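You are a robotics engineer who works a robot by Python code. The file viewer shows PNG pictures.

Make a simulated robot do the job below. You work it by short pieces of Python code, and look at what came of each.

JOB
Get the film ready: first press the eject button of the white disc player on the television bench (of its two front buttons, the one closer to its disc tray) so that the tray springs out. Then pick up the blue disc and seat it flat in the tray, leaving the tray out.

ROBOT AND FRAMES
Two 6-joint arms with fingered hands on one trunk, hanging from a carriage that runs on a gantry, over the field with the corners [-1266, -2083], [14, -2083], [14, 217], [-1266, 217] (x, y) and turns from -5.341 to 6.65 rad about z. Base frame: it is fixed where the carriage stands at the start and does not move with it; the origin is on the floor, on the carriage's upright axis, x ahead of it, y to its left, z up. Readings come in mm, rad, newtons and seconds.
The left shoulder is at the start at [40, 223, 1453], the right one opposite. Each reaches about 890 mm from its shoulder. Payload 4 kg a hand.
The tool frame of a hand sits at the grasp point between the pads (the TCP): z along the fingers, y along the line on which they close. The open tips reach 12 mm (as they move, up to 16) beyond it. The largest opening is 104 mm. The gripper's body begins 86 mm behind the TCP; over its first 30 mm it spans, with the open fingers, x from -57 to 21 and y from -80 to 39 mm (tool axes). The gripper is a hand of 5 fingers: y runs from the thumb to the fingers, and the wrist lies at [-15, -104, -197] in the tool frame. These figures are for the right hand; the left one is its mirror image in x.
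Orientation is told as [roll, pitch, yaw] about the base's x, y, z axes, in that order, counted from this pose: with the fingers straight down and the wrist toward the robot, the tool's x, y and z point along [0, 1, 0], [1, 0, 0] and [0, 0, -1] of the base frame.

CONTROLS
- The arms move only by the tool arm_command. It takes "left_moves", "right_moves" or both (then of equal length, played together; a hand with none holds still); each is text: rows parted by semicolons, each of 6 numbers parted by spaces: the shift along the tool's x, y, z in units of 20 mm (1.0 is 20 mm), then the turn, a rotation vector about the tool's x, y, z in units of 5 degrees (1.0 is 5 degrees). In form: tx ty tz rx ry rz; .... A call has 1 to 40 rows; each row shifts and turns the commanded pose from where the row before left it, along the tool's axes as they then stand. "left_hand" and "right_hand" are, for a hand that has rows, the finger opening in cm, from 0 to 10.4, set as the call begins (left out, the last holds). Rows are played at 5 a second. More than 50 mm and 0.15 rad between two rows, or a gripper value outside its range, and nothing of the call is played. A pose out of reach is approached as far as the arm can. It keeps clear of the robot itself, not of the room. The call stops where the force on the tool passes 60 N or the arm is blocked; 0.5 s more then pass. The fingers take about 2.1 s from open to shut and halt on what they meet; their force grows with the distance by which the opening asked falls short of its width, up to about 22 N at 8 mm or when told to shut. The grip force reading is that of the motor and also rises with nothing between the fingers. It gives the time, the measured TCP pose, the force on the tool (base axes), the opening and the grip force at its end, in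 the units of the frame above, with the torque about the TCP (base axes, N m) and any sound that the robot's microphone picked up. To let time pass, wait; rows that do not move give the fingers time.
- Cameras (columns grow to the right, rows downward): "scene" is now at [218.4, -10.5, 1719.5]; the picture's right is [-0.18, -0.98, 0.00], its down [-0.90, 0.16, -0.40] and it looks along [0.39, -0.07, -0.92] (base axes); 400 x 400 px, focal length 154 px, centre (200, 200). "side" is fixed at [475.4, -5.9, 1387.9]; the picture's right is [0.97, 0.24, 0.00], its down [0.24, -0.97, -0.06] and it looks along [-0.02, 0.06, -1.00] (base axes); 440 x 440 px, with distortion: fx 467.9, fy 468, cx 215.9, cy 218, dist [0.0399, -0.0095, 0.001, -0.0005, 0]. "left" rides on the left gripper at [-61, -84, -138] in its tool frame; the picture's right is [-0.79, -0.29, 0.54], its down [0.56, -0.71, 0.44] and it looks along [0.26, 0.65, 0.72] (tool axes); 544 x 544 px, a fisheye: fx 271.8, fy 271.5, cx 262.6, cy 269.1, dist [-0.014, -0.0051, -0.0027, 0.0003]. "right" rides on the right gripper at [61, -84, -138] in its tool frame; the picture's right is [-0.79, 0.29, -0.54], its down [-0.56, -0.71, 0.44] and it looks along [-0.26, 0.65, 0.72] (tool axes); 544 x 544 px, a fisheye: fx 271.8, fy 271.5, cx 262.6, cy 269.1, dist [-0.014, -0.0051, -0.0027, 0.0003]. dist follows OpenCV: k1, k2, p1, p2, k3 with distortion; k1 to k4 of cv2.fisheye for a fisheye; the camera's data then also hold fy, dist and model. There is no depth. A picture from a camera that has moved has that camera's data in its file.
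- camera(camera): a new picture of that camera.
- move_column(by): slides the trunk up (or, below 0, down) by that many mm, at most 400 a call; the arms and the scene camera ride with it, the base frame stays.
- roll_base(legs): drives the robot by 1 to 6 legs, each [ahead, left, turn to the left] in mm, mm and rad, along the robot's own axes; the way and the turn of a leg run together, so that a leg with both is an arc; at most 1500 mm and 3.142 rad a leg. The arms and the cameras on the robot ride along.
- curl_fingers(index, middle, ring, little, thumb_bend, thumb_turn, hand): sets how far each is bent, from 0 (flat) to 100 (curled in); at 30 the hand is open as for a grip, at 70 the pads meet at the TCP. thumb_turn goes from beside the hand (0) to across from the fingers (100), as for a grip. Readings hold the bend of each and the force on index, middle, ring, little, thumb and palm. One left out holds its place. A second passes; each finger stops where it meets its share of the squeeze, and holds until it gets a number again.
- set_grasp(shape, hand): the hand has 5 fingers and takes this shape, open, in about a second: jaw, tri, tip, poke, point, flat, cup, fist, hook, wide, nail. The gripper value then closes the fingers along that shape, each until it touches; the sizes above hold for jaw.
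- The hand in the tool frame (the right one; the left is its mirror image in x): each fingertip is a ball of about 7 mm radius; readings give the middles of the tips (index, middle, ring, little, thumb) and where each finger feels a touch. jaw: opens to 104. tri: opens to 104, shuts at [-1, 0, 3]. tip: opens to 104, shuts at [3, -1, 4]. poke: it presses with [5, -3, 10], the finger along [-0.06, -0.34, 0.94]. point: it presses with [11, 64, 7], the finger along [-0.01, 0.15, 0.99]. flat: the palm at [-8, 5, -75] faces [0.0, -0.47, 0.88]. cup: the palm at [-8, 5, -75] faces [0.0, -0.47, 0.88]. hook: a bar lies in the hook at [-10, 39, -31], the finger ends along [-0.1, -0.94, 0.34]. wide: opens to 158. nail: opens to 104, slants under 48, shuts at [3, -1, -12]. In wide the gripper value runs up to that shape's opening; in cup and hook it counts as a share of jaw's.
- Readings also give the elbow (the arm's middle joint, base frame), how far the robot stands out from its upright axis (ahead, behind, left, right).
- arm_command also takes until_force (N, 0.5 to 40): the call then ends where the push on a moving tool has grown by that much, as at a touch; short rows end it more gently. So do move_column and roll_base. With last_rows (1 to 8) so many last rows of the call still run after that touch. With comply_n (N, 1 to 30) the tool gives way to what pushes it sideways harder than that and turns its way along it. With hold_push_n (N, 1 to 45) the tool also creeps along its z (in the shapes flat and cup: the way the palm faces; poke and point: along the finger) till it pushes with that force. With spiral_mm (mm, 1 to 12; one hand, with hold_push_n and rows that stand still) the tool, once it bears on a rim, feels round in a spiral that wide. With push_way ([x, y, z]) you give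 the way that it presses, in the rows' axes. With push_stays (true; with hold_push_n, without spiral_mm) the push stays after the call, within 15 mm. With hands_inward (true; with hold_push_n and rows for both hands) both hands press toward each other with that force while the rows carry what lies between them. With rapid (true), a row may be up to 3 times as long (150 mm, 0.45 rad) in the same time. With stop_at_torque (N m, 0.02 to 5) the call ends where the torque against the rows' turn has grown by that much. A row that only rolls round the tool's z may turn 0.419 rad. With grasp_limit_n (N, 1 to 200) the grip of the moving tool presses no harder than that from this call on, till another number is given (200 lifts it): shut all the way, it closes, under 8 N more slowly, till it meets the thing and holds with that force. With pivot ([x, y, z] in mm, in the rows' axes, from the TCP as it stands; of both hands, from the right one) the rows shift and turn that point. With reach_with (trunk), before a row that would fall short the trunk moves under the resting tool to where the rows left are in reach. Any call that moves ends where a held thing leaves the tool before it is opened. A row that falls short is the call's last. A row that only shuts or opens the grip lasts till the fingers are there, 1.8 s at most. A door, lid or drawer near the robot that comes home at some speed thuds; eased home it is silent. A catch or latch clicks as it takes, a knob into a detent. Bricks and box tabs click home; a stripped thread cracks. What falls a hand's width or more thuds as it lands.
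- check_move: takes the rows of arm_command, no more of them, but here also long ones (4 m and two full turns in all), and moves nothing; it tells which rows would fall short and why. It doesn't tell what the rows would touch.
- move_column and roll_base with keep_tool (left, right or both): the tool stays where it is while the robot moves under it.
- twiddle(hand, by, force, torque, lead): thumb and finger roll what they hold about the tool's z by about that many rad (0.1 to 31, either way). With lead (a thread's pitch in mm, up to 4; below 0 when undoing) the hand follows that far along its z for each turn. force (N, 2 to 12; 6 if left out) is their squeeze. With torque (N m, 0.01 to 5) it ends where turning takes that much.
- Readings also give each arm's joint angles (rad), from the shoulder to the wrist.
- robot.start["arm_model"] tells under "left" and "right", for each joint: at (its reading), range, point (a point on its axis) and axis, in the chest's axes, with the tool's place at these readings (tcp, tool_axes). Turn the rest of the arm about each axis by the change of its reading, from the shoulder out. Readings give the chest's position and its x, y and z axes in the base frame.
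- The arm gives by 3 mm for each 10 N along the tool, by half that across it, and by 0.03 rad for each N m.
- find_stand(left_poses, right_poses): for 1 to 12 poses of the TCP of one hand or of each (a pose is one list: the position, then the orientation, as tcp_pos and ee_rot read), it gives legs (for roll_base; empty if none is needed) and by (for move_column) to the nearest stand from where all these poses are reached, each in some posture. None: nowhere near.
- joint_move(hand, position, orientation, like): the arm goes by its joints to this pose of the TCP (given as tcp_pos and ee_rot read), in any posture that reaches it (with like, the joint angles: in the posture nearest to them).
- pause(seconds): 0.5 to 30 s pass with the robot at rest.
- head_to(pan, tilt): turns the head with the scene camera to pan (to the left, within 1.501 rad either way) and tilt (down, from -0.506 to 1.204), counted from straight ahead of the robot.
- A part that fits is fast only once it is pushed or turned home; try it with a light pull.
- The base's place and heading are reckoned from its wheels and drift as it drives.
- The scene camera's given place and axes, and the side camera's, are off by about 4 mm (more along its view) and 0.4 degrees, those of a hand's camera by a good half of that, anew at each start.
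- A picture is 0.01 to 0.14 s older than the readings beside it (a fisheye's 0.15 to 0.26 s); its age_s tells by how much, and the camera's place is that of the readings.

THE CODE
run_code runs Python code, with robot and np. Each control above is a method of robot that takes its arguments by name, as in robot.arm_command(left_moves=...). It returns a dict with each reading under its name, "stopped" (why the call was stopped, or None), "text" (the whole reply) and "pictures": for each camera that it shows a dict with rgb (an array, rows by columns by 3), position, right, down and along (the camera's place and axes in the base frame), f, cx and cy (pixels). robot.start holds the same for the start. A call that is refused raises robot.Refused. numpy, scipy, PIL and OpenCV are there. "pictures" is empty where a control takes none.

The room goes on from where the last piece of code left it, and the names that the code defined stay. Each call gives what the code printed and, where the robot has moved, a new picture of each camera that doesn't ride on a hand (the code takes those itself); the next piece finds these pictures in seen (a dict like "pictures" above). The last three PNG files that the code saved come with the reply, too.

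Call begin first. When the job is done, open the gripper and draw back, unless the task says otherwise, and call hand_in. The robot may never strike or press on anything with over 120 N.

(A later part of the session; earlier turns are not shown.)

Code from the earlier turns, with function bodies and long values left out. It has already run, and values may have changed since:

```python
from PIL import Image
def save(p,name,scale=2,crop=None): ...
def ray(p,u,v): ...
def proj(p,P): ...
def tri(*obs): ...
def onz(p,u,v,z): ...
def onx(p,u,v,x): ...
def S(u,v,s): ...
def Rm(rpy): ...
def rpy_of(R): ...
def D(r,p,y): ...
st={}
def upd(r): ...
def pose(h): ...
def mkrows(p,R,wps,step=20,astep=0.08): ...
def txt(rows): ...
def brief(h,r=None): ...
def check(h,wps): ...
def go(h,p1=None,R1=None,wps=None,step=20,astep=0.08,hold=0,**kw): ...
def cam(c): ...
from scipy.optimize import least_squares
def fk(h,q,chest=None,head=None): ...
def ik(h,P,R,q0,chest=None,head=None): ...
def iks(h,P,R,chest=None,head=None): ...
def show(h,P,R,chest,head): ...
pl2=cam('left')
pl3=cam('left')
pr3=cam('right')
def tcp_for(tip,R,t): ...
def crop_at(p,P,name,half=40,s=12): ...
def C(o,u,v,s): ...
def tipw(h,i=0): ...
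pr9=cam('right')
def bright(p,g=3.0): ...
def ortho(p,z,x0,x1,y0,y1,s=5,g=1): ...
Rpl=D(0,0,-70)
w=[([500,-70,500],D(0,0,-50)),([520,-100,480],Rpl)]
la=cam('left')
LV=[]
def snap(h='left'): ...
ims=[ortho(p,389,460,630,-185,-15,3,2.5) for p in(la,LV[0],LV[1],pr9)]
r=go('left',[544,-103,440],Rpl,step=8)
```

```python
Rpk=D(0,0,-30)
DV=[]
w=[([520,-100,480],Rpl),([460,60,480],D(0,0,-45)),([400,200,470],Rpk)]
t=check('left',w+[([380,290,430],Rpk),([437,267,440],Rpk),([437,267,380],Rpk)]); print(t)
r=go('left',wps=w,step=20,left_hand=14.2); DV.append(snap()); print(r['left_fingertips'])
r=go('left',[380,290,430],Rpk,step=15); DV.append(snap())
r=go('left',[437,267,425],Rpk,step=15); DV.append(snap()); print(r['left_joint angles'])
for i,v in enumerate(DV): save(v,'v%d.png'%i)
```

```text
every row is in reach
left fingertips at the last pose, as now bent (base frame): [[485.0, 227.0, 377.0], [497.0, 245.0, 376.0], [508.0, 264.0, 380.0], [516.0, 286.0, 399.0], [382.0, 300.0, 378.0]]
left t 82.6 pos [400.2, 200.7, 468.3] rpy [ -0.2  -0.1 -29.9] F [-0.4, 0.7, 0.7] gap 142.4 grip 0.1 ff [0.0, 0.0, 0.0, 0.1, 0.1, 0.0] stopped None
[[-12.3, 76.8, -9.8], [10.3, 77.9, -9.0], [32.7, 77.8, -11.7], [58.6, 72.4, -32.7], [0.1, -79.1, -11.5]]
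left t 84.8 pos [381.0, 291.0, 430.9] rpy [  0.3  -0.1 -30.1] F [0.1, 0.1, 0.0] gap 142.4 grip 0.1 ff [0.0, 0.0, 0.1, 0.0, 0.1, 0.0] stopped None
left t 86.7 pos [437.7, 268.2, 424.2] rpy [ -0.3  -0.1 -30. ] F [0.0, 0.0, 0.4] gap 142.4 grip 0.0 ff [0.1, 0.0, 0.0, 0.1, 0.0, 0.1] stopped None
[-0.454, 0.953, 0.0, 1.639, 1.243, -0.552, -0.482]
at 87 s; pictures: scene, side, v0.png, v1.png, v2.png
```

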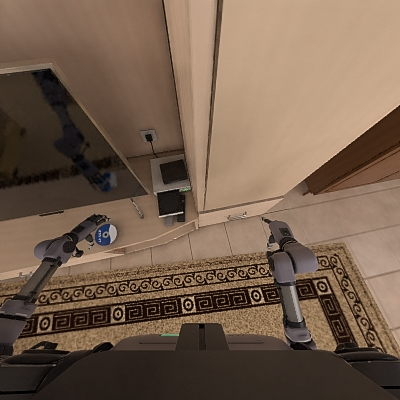

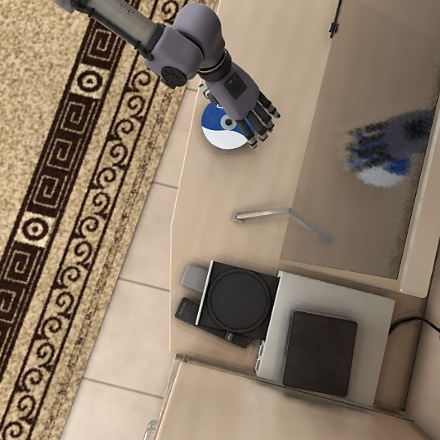

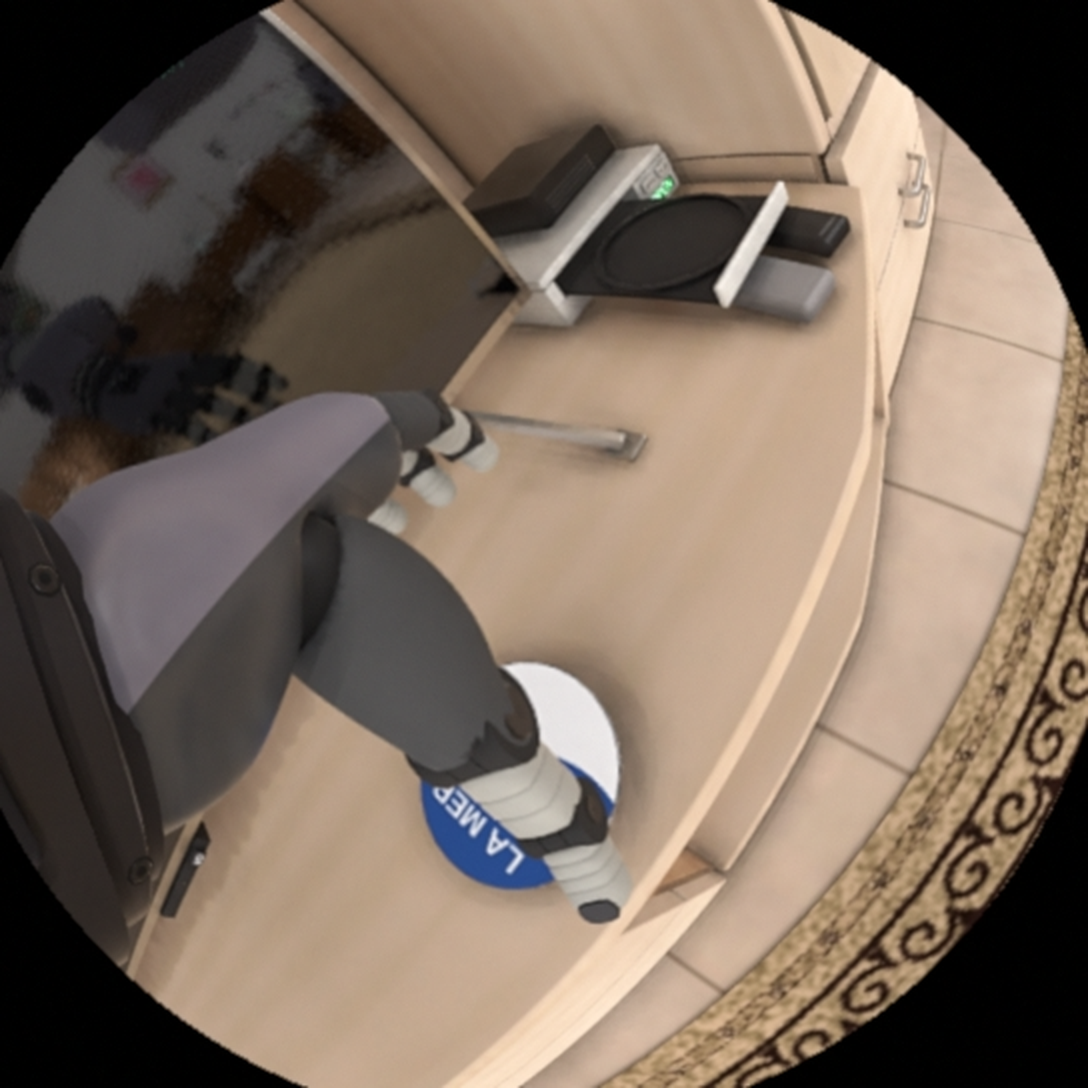

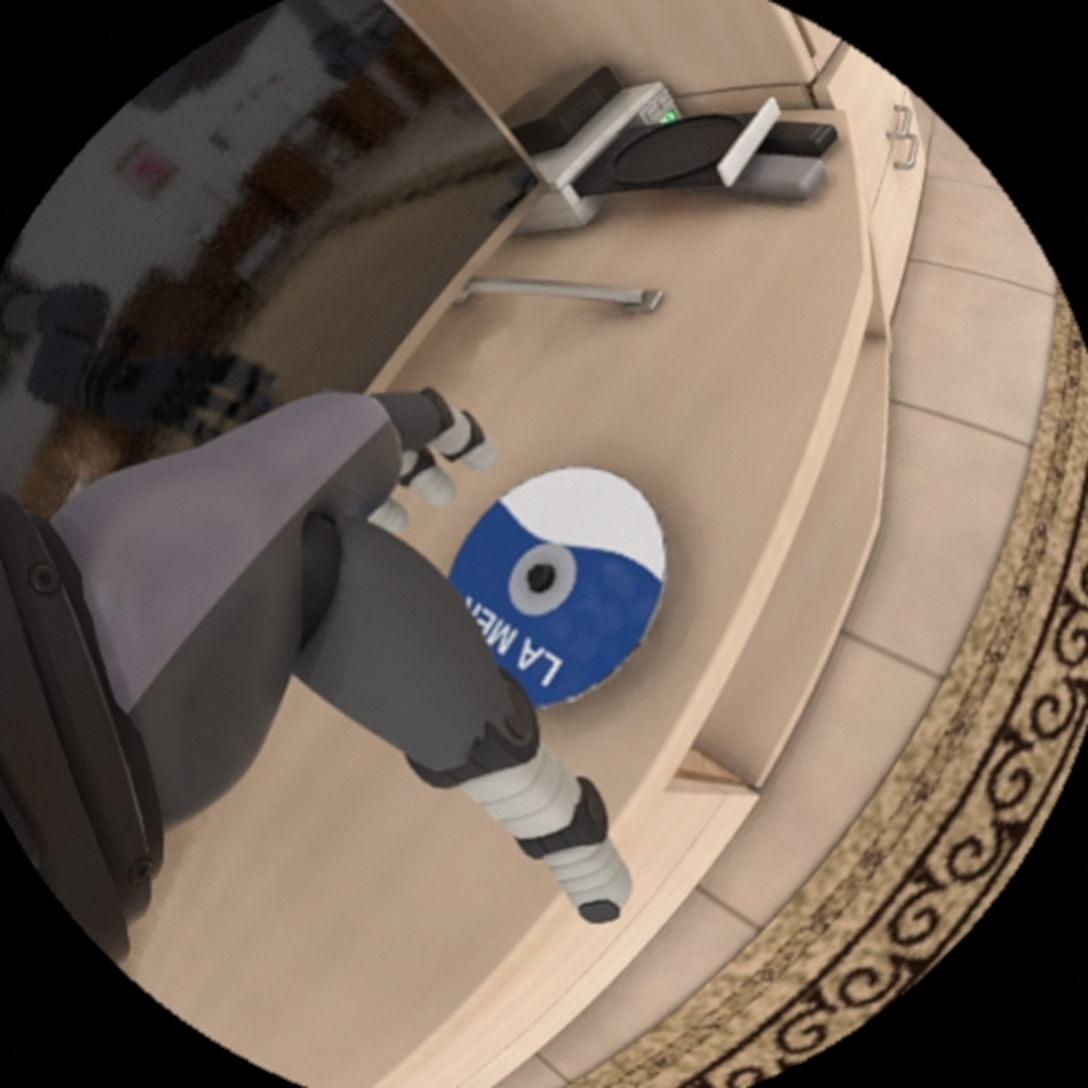

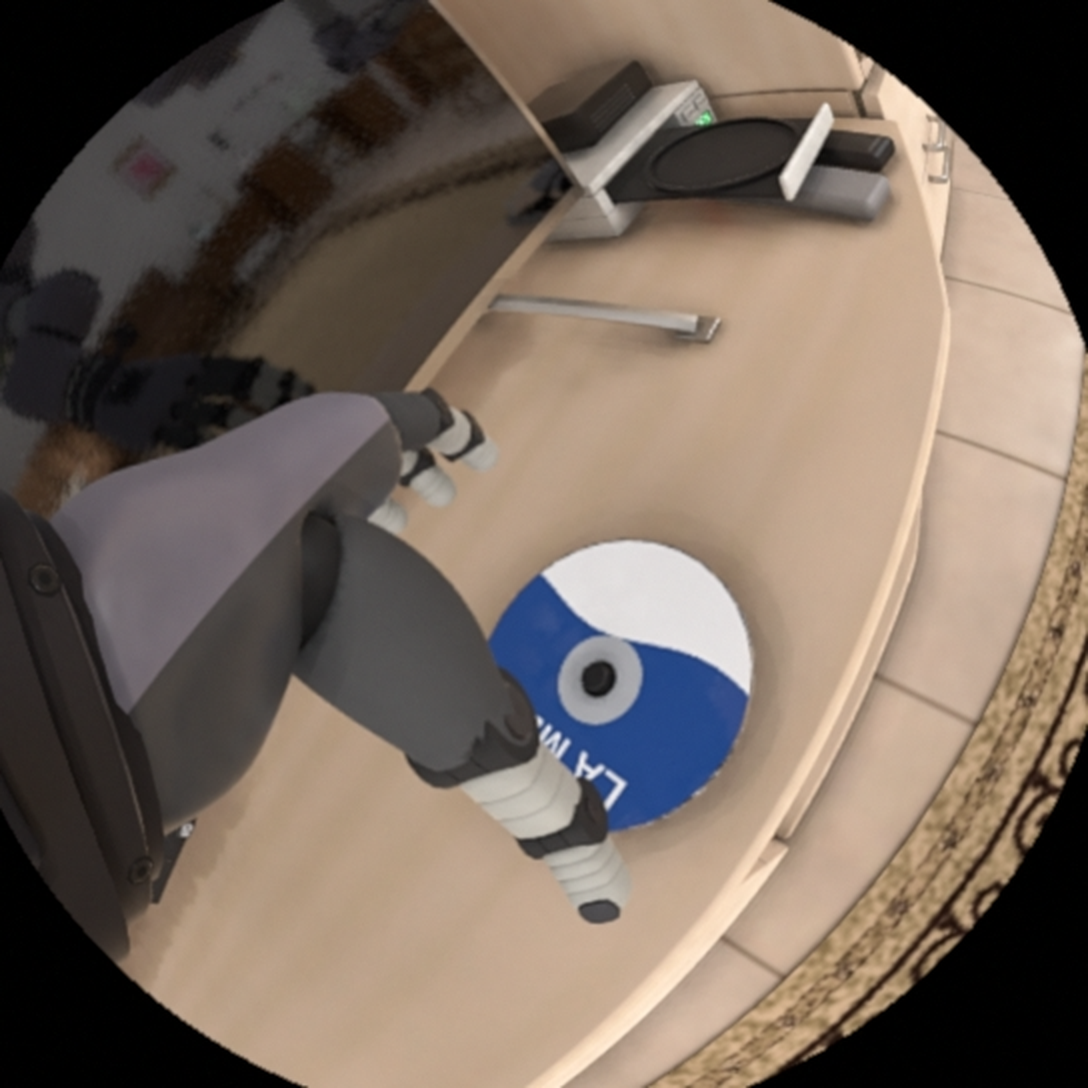

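```python
from scipy.ndimage import map_coordinates, gaussian_filter1d
def edge_pts(p,c,z,r0,angs,chan,dr=8,sign=-1,thr=6):
    im=chan(np.asarray(p['rgb']).astype(float)); out=[]
    rs=np.arange(r0-dr,r0+dr,0.1)
    for a in angs:
        P=np.c_[c[0]+rs*np.cos(a),c[1]+rs*np.sin(a),np.full(len(rs),z)]; uv=proj(p,P)
        v=map_coordinates(im,[uv[:,1],uv[:,0]],order=1); g=sign*gaussian_filter1d(v,5,order=1)*10
        i=np.argmax(g)
        if g[i]>thr and 3<i<len(rs)-4: out.append(uv[i])
    return np.array(out)
def fit_circle(obs,x0,fixr=None,fixz=None):
    rays=[[ray(p,u,v) for u,v in e] for p,e in obs]
    O=np.array([o for rr in rays for o,d in rr]); Dd=np.array([d for rr in rays for o,d in rr])
    def f(x):
        z=x[2] if fixz is None else fixz; r=x[3] if fixr is None else fixr
        P=O+Dd*((z-O[:,2])/Dd[:,2])[:,None]; return np.hypot(P[:,0]-x[0],P[:,1]-x[1])-r
    s=least_squares(f,x0,loss='cauchy',f_scale=0.5); return s.x.round(2),round(float(np.median(np.abs(s.fun))),2),len(O)
BR=lambda im: np.minimum(im[...,2]-im[...,0],5)
obs=[]
for p in DV+[pl2,pl3]:
    e=edge_pts(p,[437,267],379,60,np.radians(np.arange(0,360,4)),BR,thr=5); obs.append((p,e)); print(len(e),fit_circle([(p,e)],[437,267,379,60],fixr=60))
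print('joint',fit_circle(obs[:3],[437,267,379,60]),fit_circle(obs,[437,267,379,60]))
print('L tip',tri((DV[1],*S(553,682,2)),(DV[2],*S(619,803,2))))
print('wave L',tri((DV[1],*S(502,501,2)),(DV[2],*S(541,574,2))),'wave R',tri((DV[1],*S(663,580,2)),(DV[2],*S(750,693,2))))
print('peg',tri((DV[1],*S(539,576,2)),(DV[2],*S(596,677,2))))
crop_at(DV[1],[437,267,379],'a.png',25,16)
crop_at(pr3,[437+45,267-45,379],'b.png',40,10) if False else save(pr3,'b.png',12,(0,110,70,190))
```

```text
64 (array([435.91, 268.  , 380.38,  60.  ]), 0.17, 64)
67 (array([434.95, 266.97, 380.81,  60.  ]), 0.27, 67)
62 (array([438.  , 267.7 , 380.38,  60.  ]), 0.18, 62)
90 (array([437.22, 266.19, 383.3 ,  60.  ]), 0.25, 90)
90 (array([436.03, 269.62, 382.27,  60.  ]), 0.28, 90)
joint (array([435.71, 267.67, 380.84,  59.96]), 0.53, 193) (array([439.22, 267.92, 377.07,  61.09]), 0.54, 373)
L tip (array([404.6, 302.3, 372.6]), [0.1, 0.1])
wave L (array([498.6, 240.9, 370. ]), [1.5, 1.5]) wave R (array([385. , 242.5, 373.3]), [0.8, 0.8])
peg (array([440.7, 266.6, 376.6]), [0.9, 0.9])
a.png origin 244 264 scale 16
at 87 s; pictures: a.png, b.png
```

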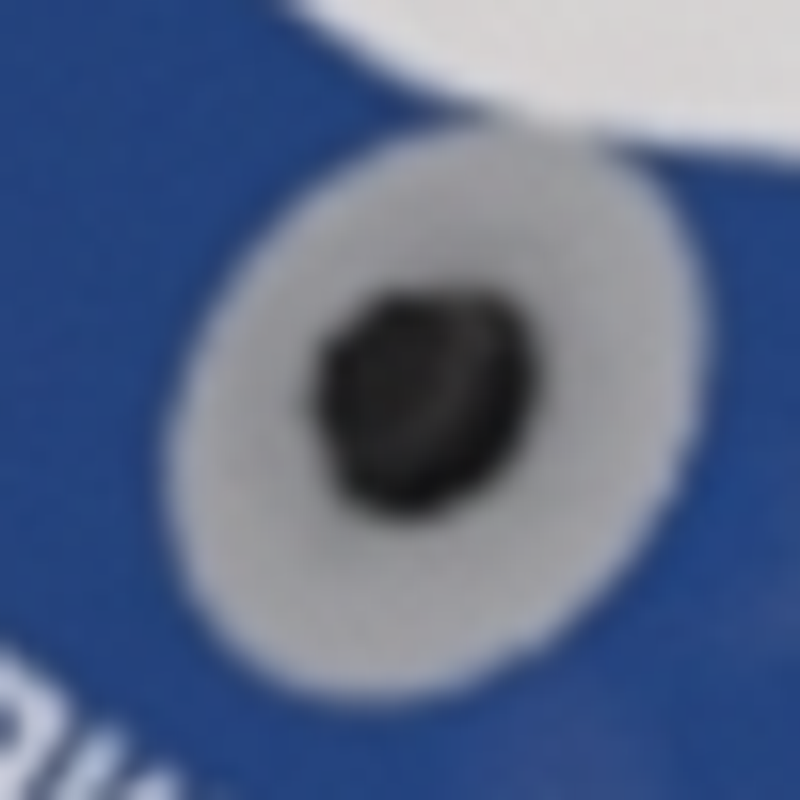

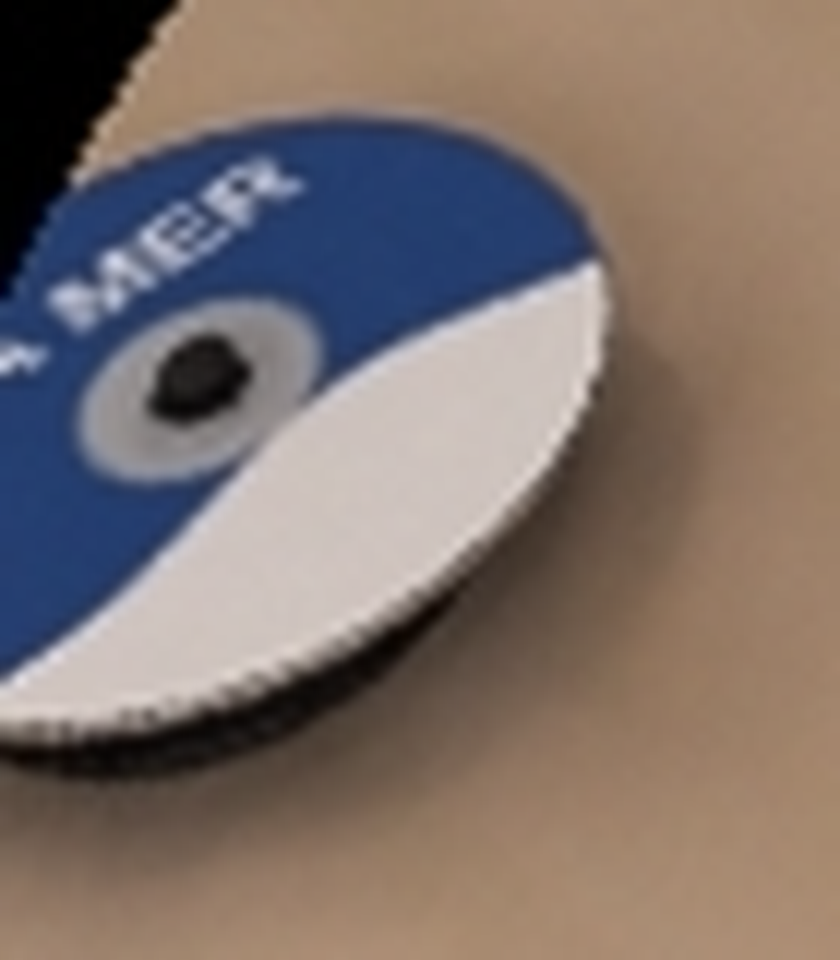

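```python
r=go('left',[438,267,420],Rpk,step=3,hold=10,left_hand=3.0); print(r['left_fingertips'])
r=go('left',[438,267,402],Rpk,step=3,until_force=2.0)
r=go('left',[438,267,380],Rpk,step=0.7,until_force=1.8); print([tipw('left',i).tolist() for i in range(5)],r['left_fingertips'])
TV_=snap(); brief('left'); save(TV_,'l.png')
p,R=pose('left'); r=go('left',p+[0,0,25],Rpk,step=6)
```

```text
left t 90.0 pos [437.1, 264.8, 419.9] rpy [  0.2   0.1 -30. ] F [0.5, 0.2, 0.9] gap 30.2 grip 0.0 ff [0.1, 0.0, 0.1, 0.1, 0.1, 0.0] stopped None
[[-6.9, 18.9, 4.7], [9.8, 20.1, 2.7], [27.4, 24.1, 0.3], [48.1, 24.9, -11.8], [0.5, -21.8, 2.4]]
left t 91.8 pos [437.9, 267.5, 402.5] rpy [  0.1   0.  -30. ] F [0.1, -0.6, 0.7] gap 30.2 grip 0.1 ff [0.1, 0.0, 0.0, 0.1, 0.0, 0.0] stopped None
left t 96.2 pos [438.0, 268.5, 389.1] rpy [  0.2   0.1 -30.1] F [-1.0, 0.0, 0.2] gap 30.7 grip 0.1 ff [0.4, 0.2, 0.1, 0.1, 0.0, 0.1] stopped stopped in row 20 (left hand): the force on the tool changed by as much as was asked; the commanded pose now lies on the row's line, as far along as the tool got
   >> left_touch: [[-11.8, 23.4, 12.1], -, -, -, -]
[[453.5, 251.3, 384.9], [461.7, 266.3, 384.7], [472.6, 280.1, 388.9], [483.6, 297.6, 401.1], [418.2, 280.1, 385.9]] [[-7.1, 22.0, 4.1], [9.9, 21.6, 4.4], [27.4, 24.1, 0.3], [48.1, 24.9, -11.8], [0.1, -22.9, 3.2]]
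left t 96.7 pos [438.1, 268.3, 389.1] rpy [  0.2  -0.1 -30.1] F [0.1, 0.0, -0.9] gap 30.8 grip 0.1 ff [0.1, 0.0, 0.0, 0.0, 0.1, 0.0] stopped None
left t 98.0 pos [437.9, 267.0, 413.7] rpy [ -0.1  -0.1 -30. ] F [0.2, 0.1, 0.6] gap 30.8 grip 0.1 ff [0.0, 0.0, 0.0, 0.0, 0.0, 0.1] stopped None
at 98 s; pictures: scene, side, l.png
```

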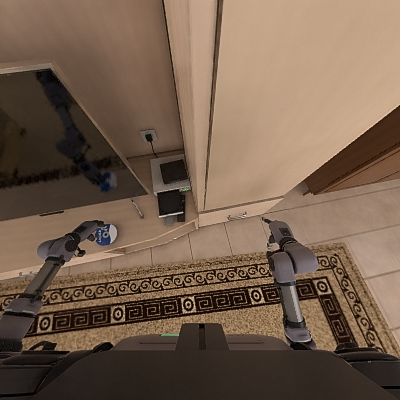

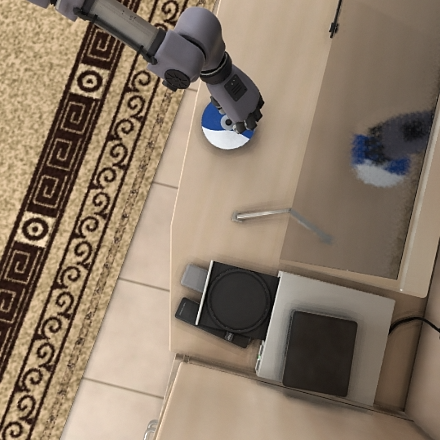

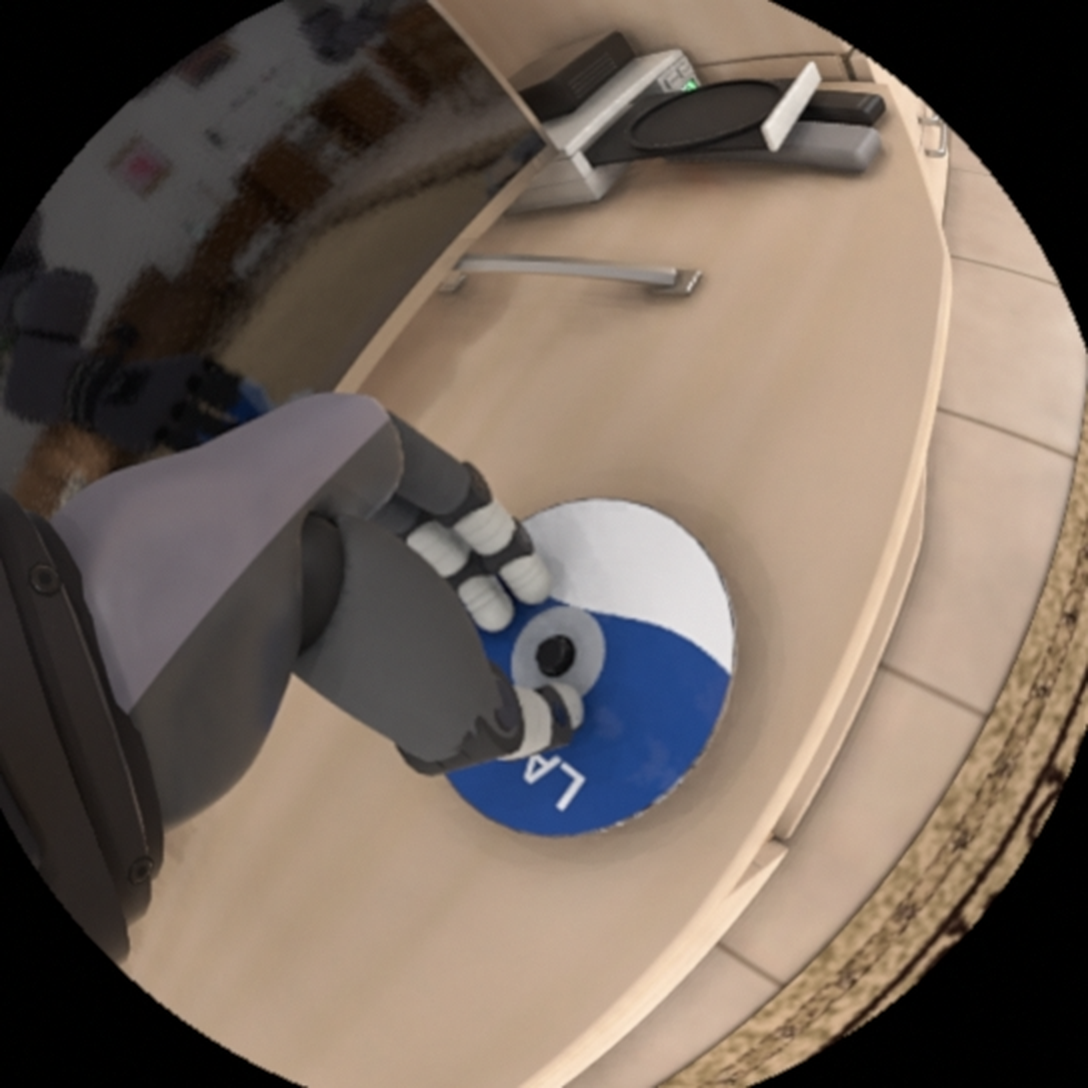

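```python
e=edge_pts(TV_,[437,267],378,60,np.radians(np.arange(0,360,3)),BR,thr=5)
print(fit_circle([(TV_,e)],[437,267,379,60],fixr=60),fit_circle([(TV_,e)],[437,267,379,60],fixz=377.5),TV_['tcp'])
for p,e in obs[:3]: print(fit_circle([(p,e)],[437,267,379,60],fixz=377.5))
# hub ring (symmetrical edge, small) for centre
hub=lambda im: im[...,0]-im[...,2]
for p in (DV[1],DV[2],TV_):
    e=edge_pts(p,[439,267],377.5,19,np.radians(np.arange(0,360,6)),hub,dr=5,thr=8); print('hub',fit_circle([(p,e)],[439,267,379,19],fixz=377.5))
print('peg mid',[onz(TV_,*S(556,658,2),z) for z in (377.5,380)])
r=go('left',hold=12,left_hand=14.0); print(r['left_fingertips'])
```

```text
(array([436.55, 266.86, 377.34,  60.  ]), 0.1, 85) (array([436.44, 266.85, 379.  ,  59.93]), 0.1, 85) [438.1 268.3 389.1]
(array([437.68, 268.97, 379.  ,  60.76]), 0.18, 64)
(array([437.76, 266.76, 379.  ,  61.06]), 0.27, 67)
(array([439.62, 267.85, 380.82,  60.94]), 0.18, 62)
hub (array([437.69, 266.17, 378.98,  18.11]), 0.13, 54)
hub (array([439.4 , 267.44, 379.  ,  18.18]), 0.11, 55)
hub (array([436.59, 266.91, 379.63,  17.98]), 0.09, 40)
peg mid [array([436. , 267.3, 377.5]), array([434.2, 267.1, 380. ])]
left t 102.5 pos [437.9, 267.0, 413.7] rpy [ -0.1  -0.1 -30. ] F [0.7, -0.6, -0.7] gap 139.3 grip 0.0 ff [0.1, 0.0, 0.1, 0.0, 0.1, 0.0] stopped None
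[[-13.3, 76.6, -9.0], [9.6, 77.1, -8.0], [32.5, 76.9, -12.2], [58.4, 70.6, -31.3], [1.1, -76.9, -10.4]]
at 103 s; pictures: scene, side
```

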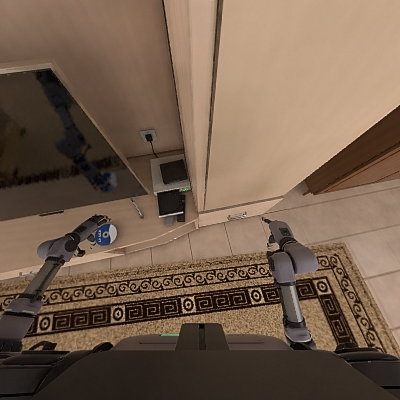

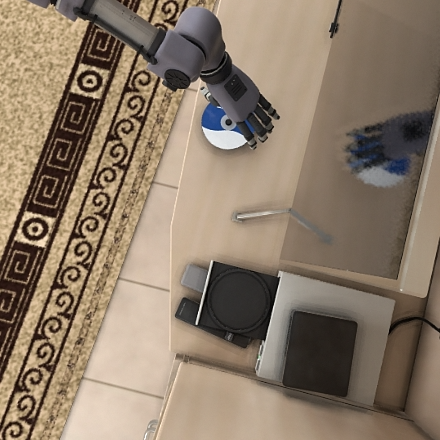

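```python
Rpk=D(0,-1,-30)
r=go('left',[437,267,395],Rpk,step=5)
r=go('left',[437,267,376],Rpk,step=3,until_force=3)
def disc_in_tool(p,guess_z,fixr=60,c=None):
    # express camera in the tool frame (z flipped to up) and fit the rim there
    q=dict(p); R=p['R']; F=np.diag([1,-1,-1.])
    q['position']=np.array([-61,-84,-138.])@F
    for k in('right','down','along'): q[k]=F@(R.T@np.array(p[k]))
    q['position']=F@(R.T@(np.array(p['position'])-p['tcp']))
    return q
g=snap(); e=edge_pts(g,[437,267],377.4,60,np.radians(np.arange(0,360,3)),BR,thr=5)
x,res,n=fit_circle([(g,e)],[437,267,378,60],fixr=60); print(x,res,n,'in tool',(g['R'].T@(x[:3]-g['tcp'])).round(1),'cam in tool',(g['R'].T@(g['position']-g['tcp'])).round(1))
print(g['tips']); save(g,'l.png')
```

```text
left t 103.8 pos [437.0, 268.1, 396.1] rpy [ -0.1  -0.5 -30. ] F [0.1, 0.2, 0.3] gap 139.3 grip 0.1 ff [0.0, 0.1, 0.0, 0.0, 0.1, 0.0] stopped None
left t 105.5 pos [436.8, 266.8, 375.9] rpy [  0.1  -1.5 -30. ] F [-0.1, -0.6, 0.7] gap 139.3 grip 0.1 ff [0.1, 0.1, 0.0, 0.0, 0.1, 0.0] stopped None
[437.31 266.52 378.08  60.  ] 0.15 93 in tool [ 0.   0.6 -2.1] cam in tool [ -61.1  -83.4 -136.9]
[[-13.3  76.6  -9. ]
 [  9.6  77.1  -8. ]
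 [ 32.5  76.9 -12.2]
 [ 58.4  70.6 -31.3]
 [  1.1 -76.9 -10.4]]
at 106 s; pictures: scene, side, l.png
```

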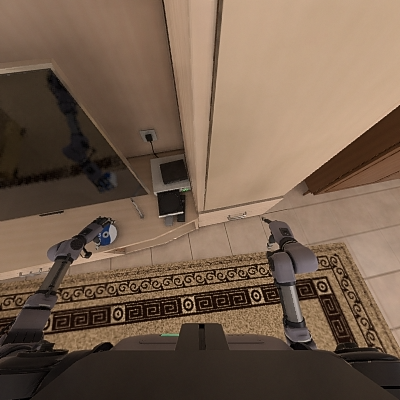

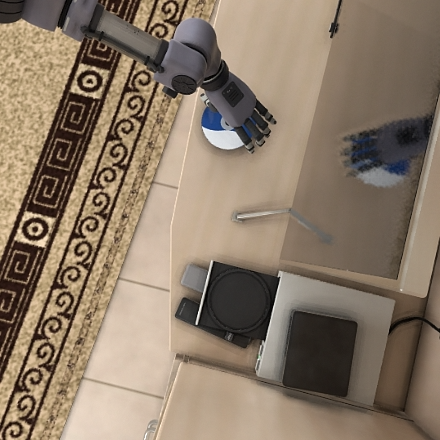

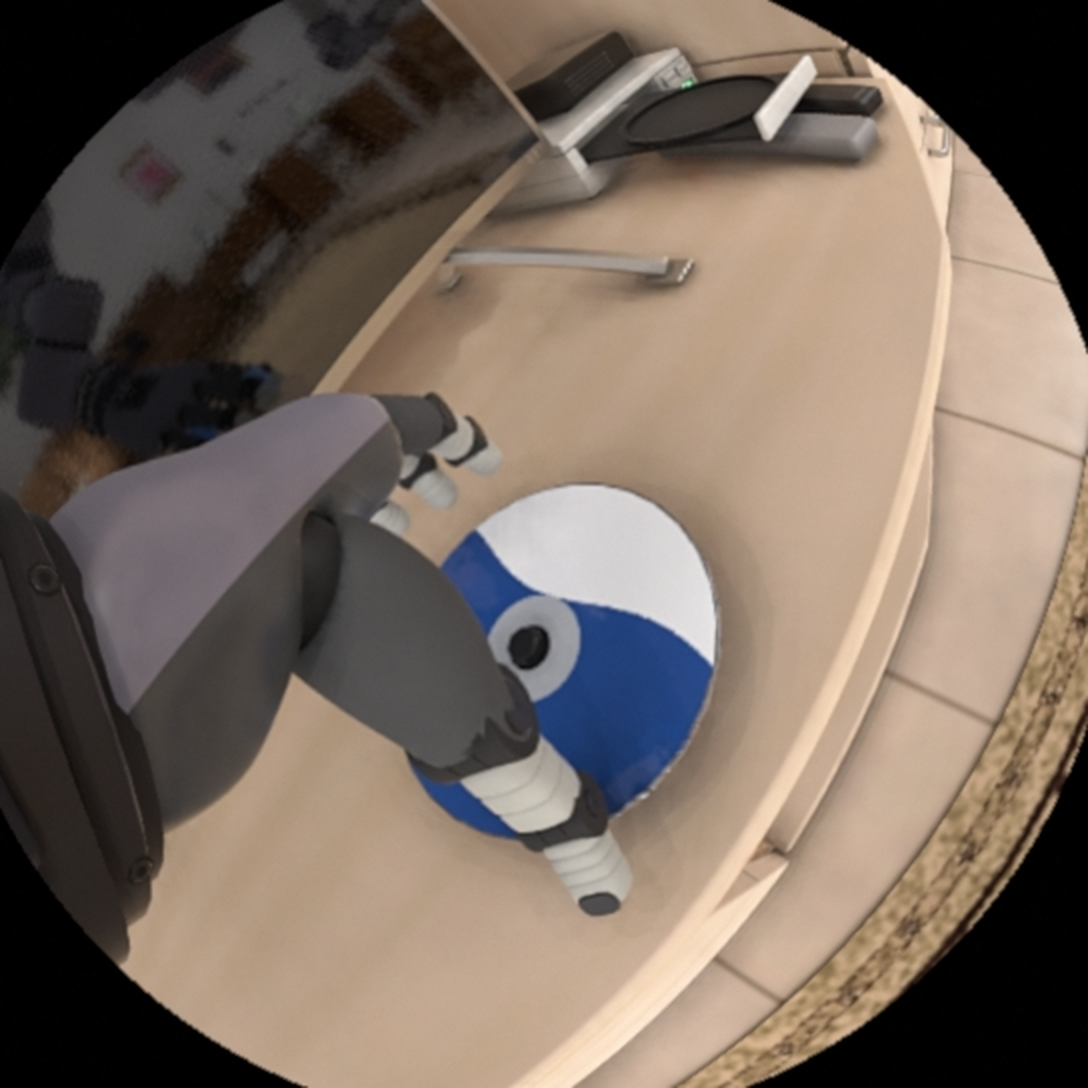

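```python
Z='0 0 0 0 0 0'
r=upd(robot.arm_command(left_moves=';'.join([Z]*5),left_hand=12.6,grasp_limit_n=6)); brief('left'); print(r['left_fingertips'])
r=upd(robot.arm_command(left_moves=';'.join([Z]*12),left_hand=10.8,grasp_limit_n=6)); brief('left'); print(r['left_fingertips'],r['left_bend'])
g=snap(); save(g,'l.png'); brief('left')
```

```text
left t 107.8 pos [436.7, 266.9, 376.0] rpy [  0.1  -1.5 -30. ] F [0.6, -0.4, -0.1] gap 124.1 grip 0.1 ff [0.0, 0.1, 0.1, 0.1, 0.0, 0.0] stopped None
[[-12.4, 68.8, -2.3], [9.9, 69.6, -3.7], [31.8, 69.5, -6.2], [56.9, 65.3, -26.2], [0.5, -70.1, -4.1]]
left t 111.3 pos [438.3, 266.8, 376.3] rpy [  0.1  -1.7 -30. ] F [0.3, 0.7, 4.1] gap 111.6 grip 5.7 ff [5.3, 1.9, 0.6, 0.0, 6.9, 0.0] stopped None
   >> left_touch: [[-11.4, 58.3, 1.9], [8.4, 59.6, 1.4], [28.0, 51.9, 1.2], -, [-0.2, -60.3, -2.6]]
[[-10.8, 63.5, 1.9], [9.6, 64.3, 1.4], [30.9, 56.8, 0.8], [54.6, 55.1, -18.2], [-0.7, -65.0, -0.9]] [26.0, 27.0, 32.0, 32.0, 18.0, 97.0]
left t 111.8 pos [438.6, 266.5, 376.7] rpy [  0.   -1.7 -30. ] F [0.3, -0.1, 3.7] gap 111.2 grip 6.1 ff [5.8, 1.8, 0.1, 0.1, 6.9, 0.0] stopped None
   >> left_touch: [[-11.0, 57.6, 2.2], [7.9, 57.2, 1.2], -, -, [-0.1, -59.9, -3.3]]
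at 112 s; pictures: scene, side, l.png
```

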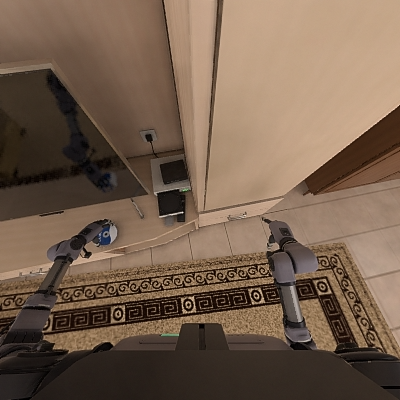

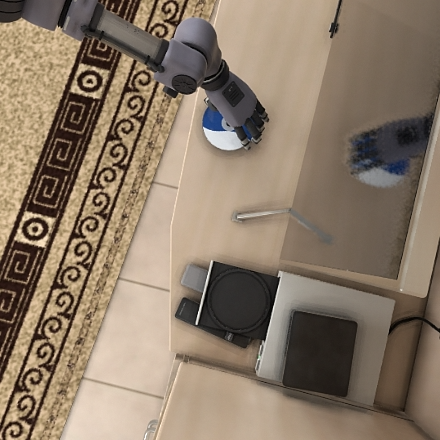

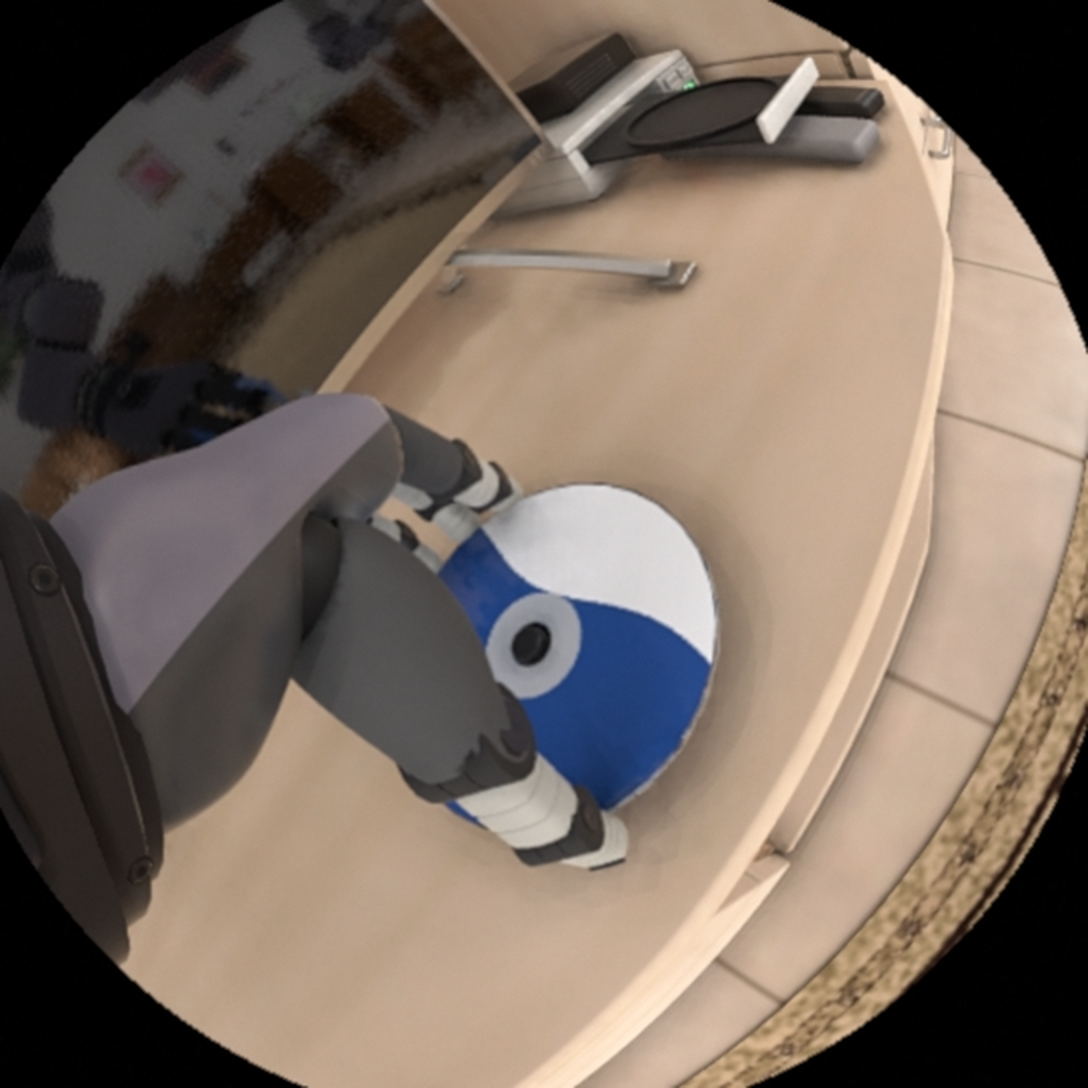

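```python
def rel(h,dw,n,rot=None,**kw):
    p,R=pose(h); rows=mkrows(p,R,[(p+np.array(dw,float),R if rot is None else rot)],np.linalg.norm(dw)/n+1e-6,0.03)
    r=upd(getattr(robot,'arm_command')(**{h+'_moves':txt(rows)},**kw)); brief(h); return r
r=rel('left',[0,0,14],14)
g=snap(); save(g,'l.png'); brief('left'); print(g['tips'])
```

```text
left t 114.0 pos [437.1, 267.8, 382.7] rpy [  0.1  -1.5 -30. ] F [-0.2, -0.4, -0.5] gap 98.3 grip 0.1 ff [0.1, 0.1, 0.1, 0.0, 0.1, 0.0] stopped stopped in row 9 (left hand): the held thing left the tool; the commanded pose is now the measured one
left t 114.6 pos [437.1, 267.9, 382.7] rpy [  0.1  -1.5 -30. ] F [0.9, 0.0, 0.1] gap 107.8 grip 0.0 ff [0.0, 0.0, 0.0, 0.0, 0.1, 0.0] stopped None
[[-11.1  60.8   1.8]
 [  9.5  61.3   2.5]
 [ 31.   60.6  -0.9]
 [ 54.3  57.1 -19.1]
 [  0.5 -62.7   0.6]]
at 115 s; pictures: scene, side, l.png
```

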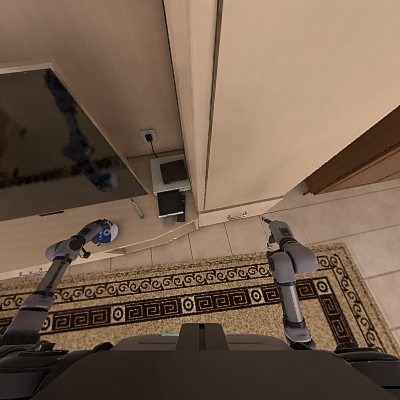

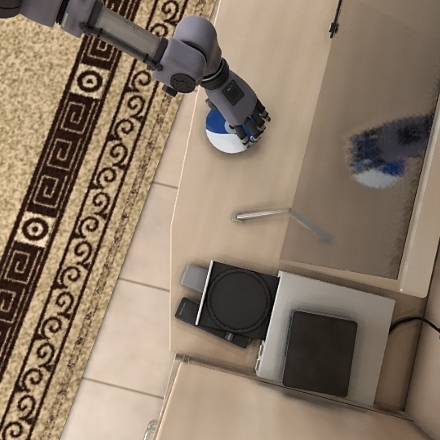

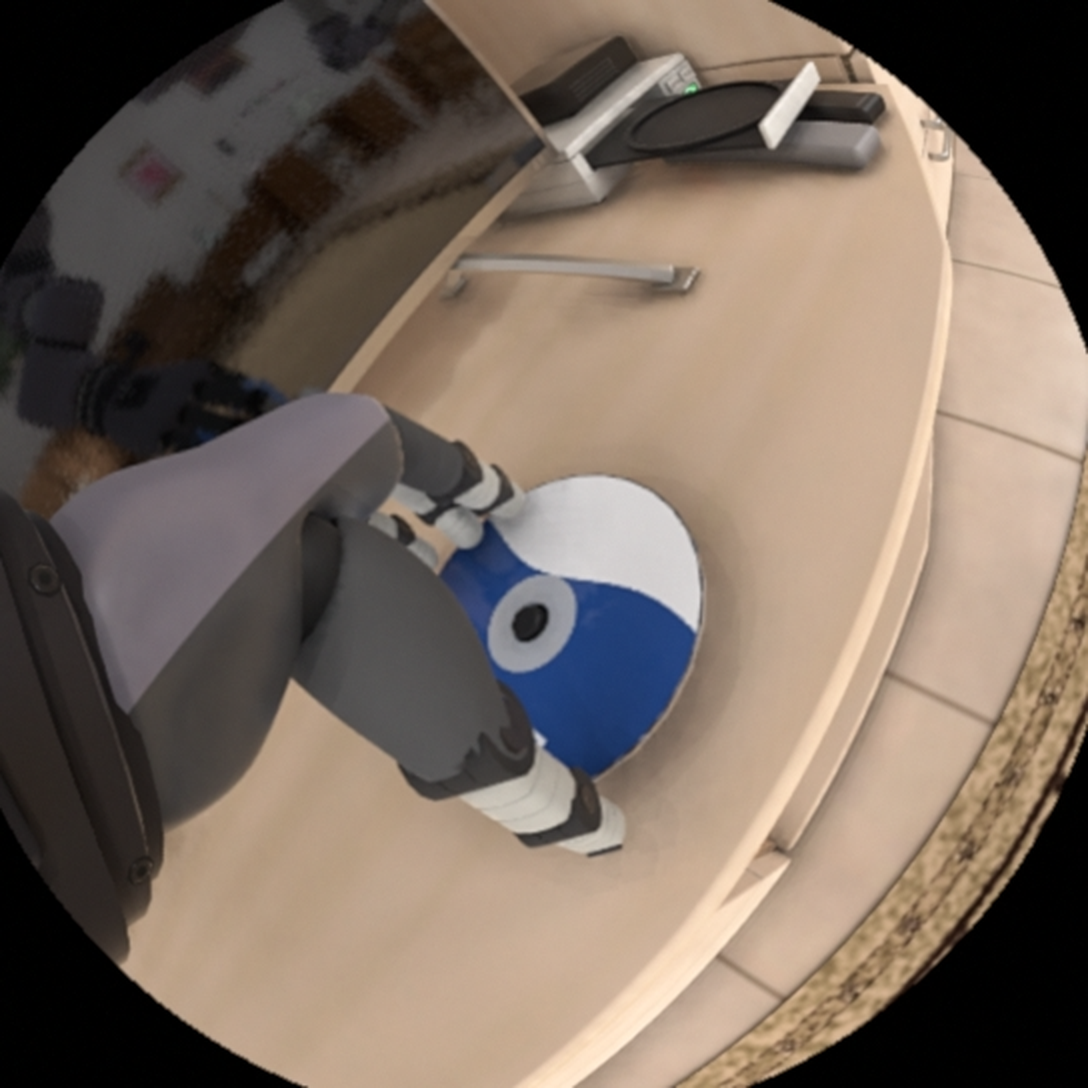

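```python
g_slip=g
e=edge_pts(g,[450,257],377.4,60,np.radians(np.arange(0,360,3)),BR,dr=12,thr=5); print(fit_circle([(g,e)],[450,257,378,60],fixr=60))
print('stand base',onz(pr3,*C((0,110),130,780,12),356),onz(pr3,*C((0,110),330,700,12),356),onz(pr3,*C((0,110),440,610,12),356))
r=upd(robot.arm_command(left_moves=';'.join([Z]*8),left_hand=14.0)); brief('left')
r=rel('left',[0,0,25],5)
g=snap(); save(g,'l.png')
e=edge_pts(g,[450,257],377.4,60,np.radians(np.arange(0,360,3)),BR,dr=12,thr=5); print(fit_circle([(g,e)],[450,257,378,60],fixr=60))
```

```text
(array([451.97, 257.69, 370.64,  60.  ]), 0.52, 78)
stand base [403.1 233.9 356. ] [429.6 221.7 356. ] [449.6 222.6 356. ]
left t 116.9 pos [437.0, 267.9, 382.7] rpy [  0.1  -1.5 -30. ] F [-0.5, -0.1, 0.1] gap 139.3 grip 0.0 ff [0.1, 0.0, 0.1, 0.1, 0.1, 0.0] stopped None
left t 118.2 pos [436.7, 267.6, 407.6] rpy [  0.2  -1.5 -30.1] F [-0.1, 0.5, 0.1] gap 139.3 grip 0.0 ff [0.1, 0.1, 0.0, 0.0, 0.0, 0.1] stopped None
(array([447.14, 260.69, 380.9 ,  60.  ]), 0.16, 83)
at 119 s; pictures: scene, side, l.png
```

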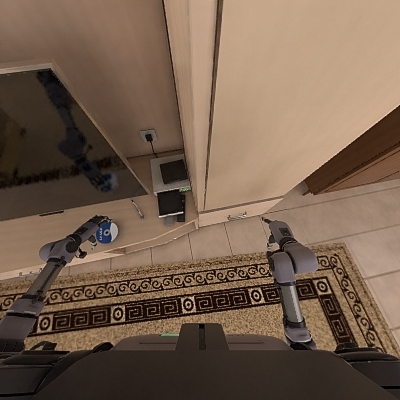

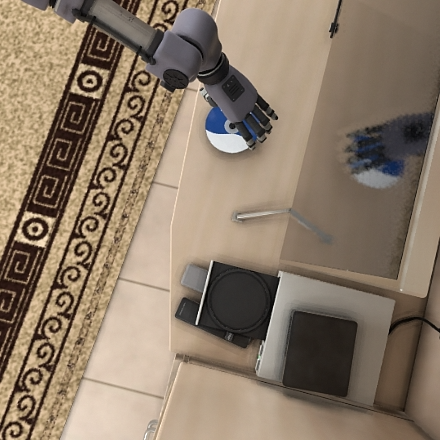

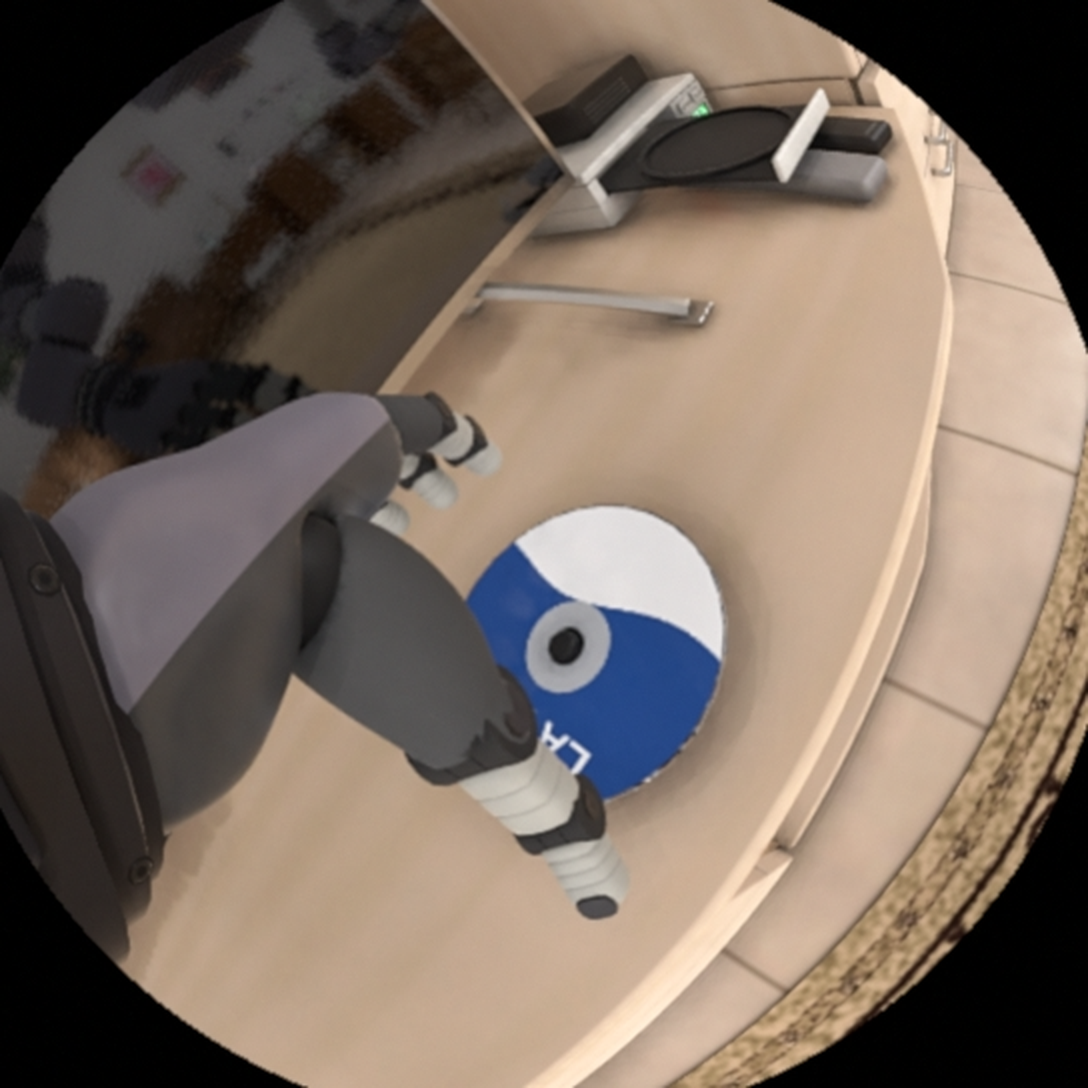

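```python
Rpk=D(0,0,-30)
r=go('left',[448,260.5,390],Rpk,step=5)
r=go('left',[448,260.5,370],Rpk,step=3,until_force=3)
def dfit(g,c,z,dr=8):
    e=edge_pts(g,c,z,60,np.radians(np.arange(0,360,3)),BR,dr=dr,thr=5)
    x,res,n=fit_circle([(g,e)],[c[0],c[1],z,60],fixr=60)
    t=g['R'].T@(x[:3]-g['position'])+np.array([-61,-84,-138])
    print('disc',x,res,n,'in tool',t.round(1)); return x,t
g=snap(); x,t=dfit(g,[448,260.5],378)
r=upd(robot.arm_command(left_moves=';'.join([Z]*5),left_hand=12.8,grasp_limit_n=3)); brief('left'); print(r['left_fingertips'])
g=snap(); save(g,'l.png'); x,t=dfit(g,[448,260.5],378)
```

```text
left t 120.1 pos [448.0, 259.3, 390.2] rpy [ -0.2  -0.3 -30.1] F [-0.4, 0.4, -0.6] gap 139.3 grip 0.0 ff [0.0, 0.1, 0.0, 0.0, 0.1, 0.0] stopped None
left t 122.0 pos [447.6, 261.3, 370.3] rpy [  0.2   0.4 -30.1] F [-0.4, 0.3, -0.2] gap 139.3 grip 0.1 ff [0.0, 0.0, 0.1, 0.1, 0.0, 0.0] stopped None
disc [446.5  259.55 378.32  60.  ] 0.12 93 in tool [-1.5 -0.6 -8.8]
left t 124.4 pos [447.8, 261.2, 370.5] rpy [  0.2   0.4 -30.1] F [-0.2, -1.4, 0.7] gap 127.6 grip 0.1 ff [0.0, 0.0, 0.0, 0.0, 0.0, 0.0] stopped None
[[-11.3, 70.2, -4.8], [10.1, 71.0, -2.8], [31.7, 70.2, -6.8], [55.9, 66.2, -26.5], [-0.3, -71.0, -4.0]]
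disc [446.88 259.37 378.91  60.  ] 0.14 86 in tool [-1.5 -0.1 -9.4]
at 125 s; pictures: scene, side, l.png
```

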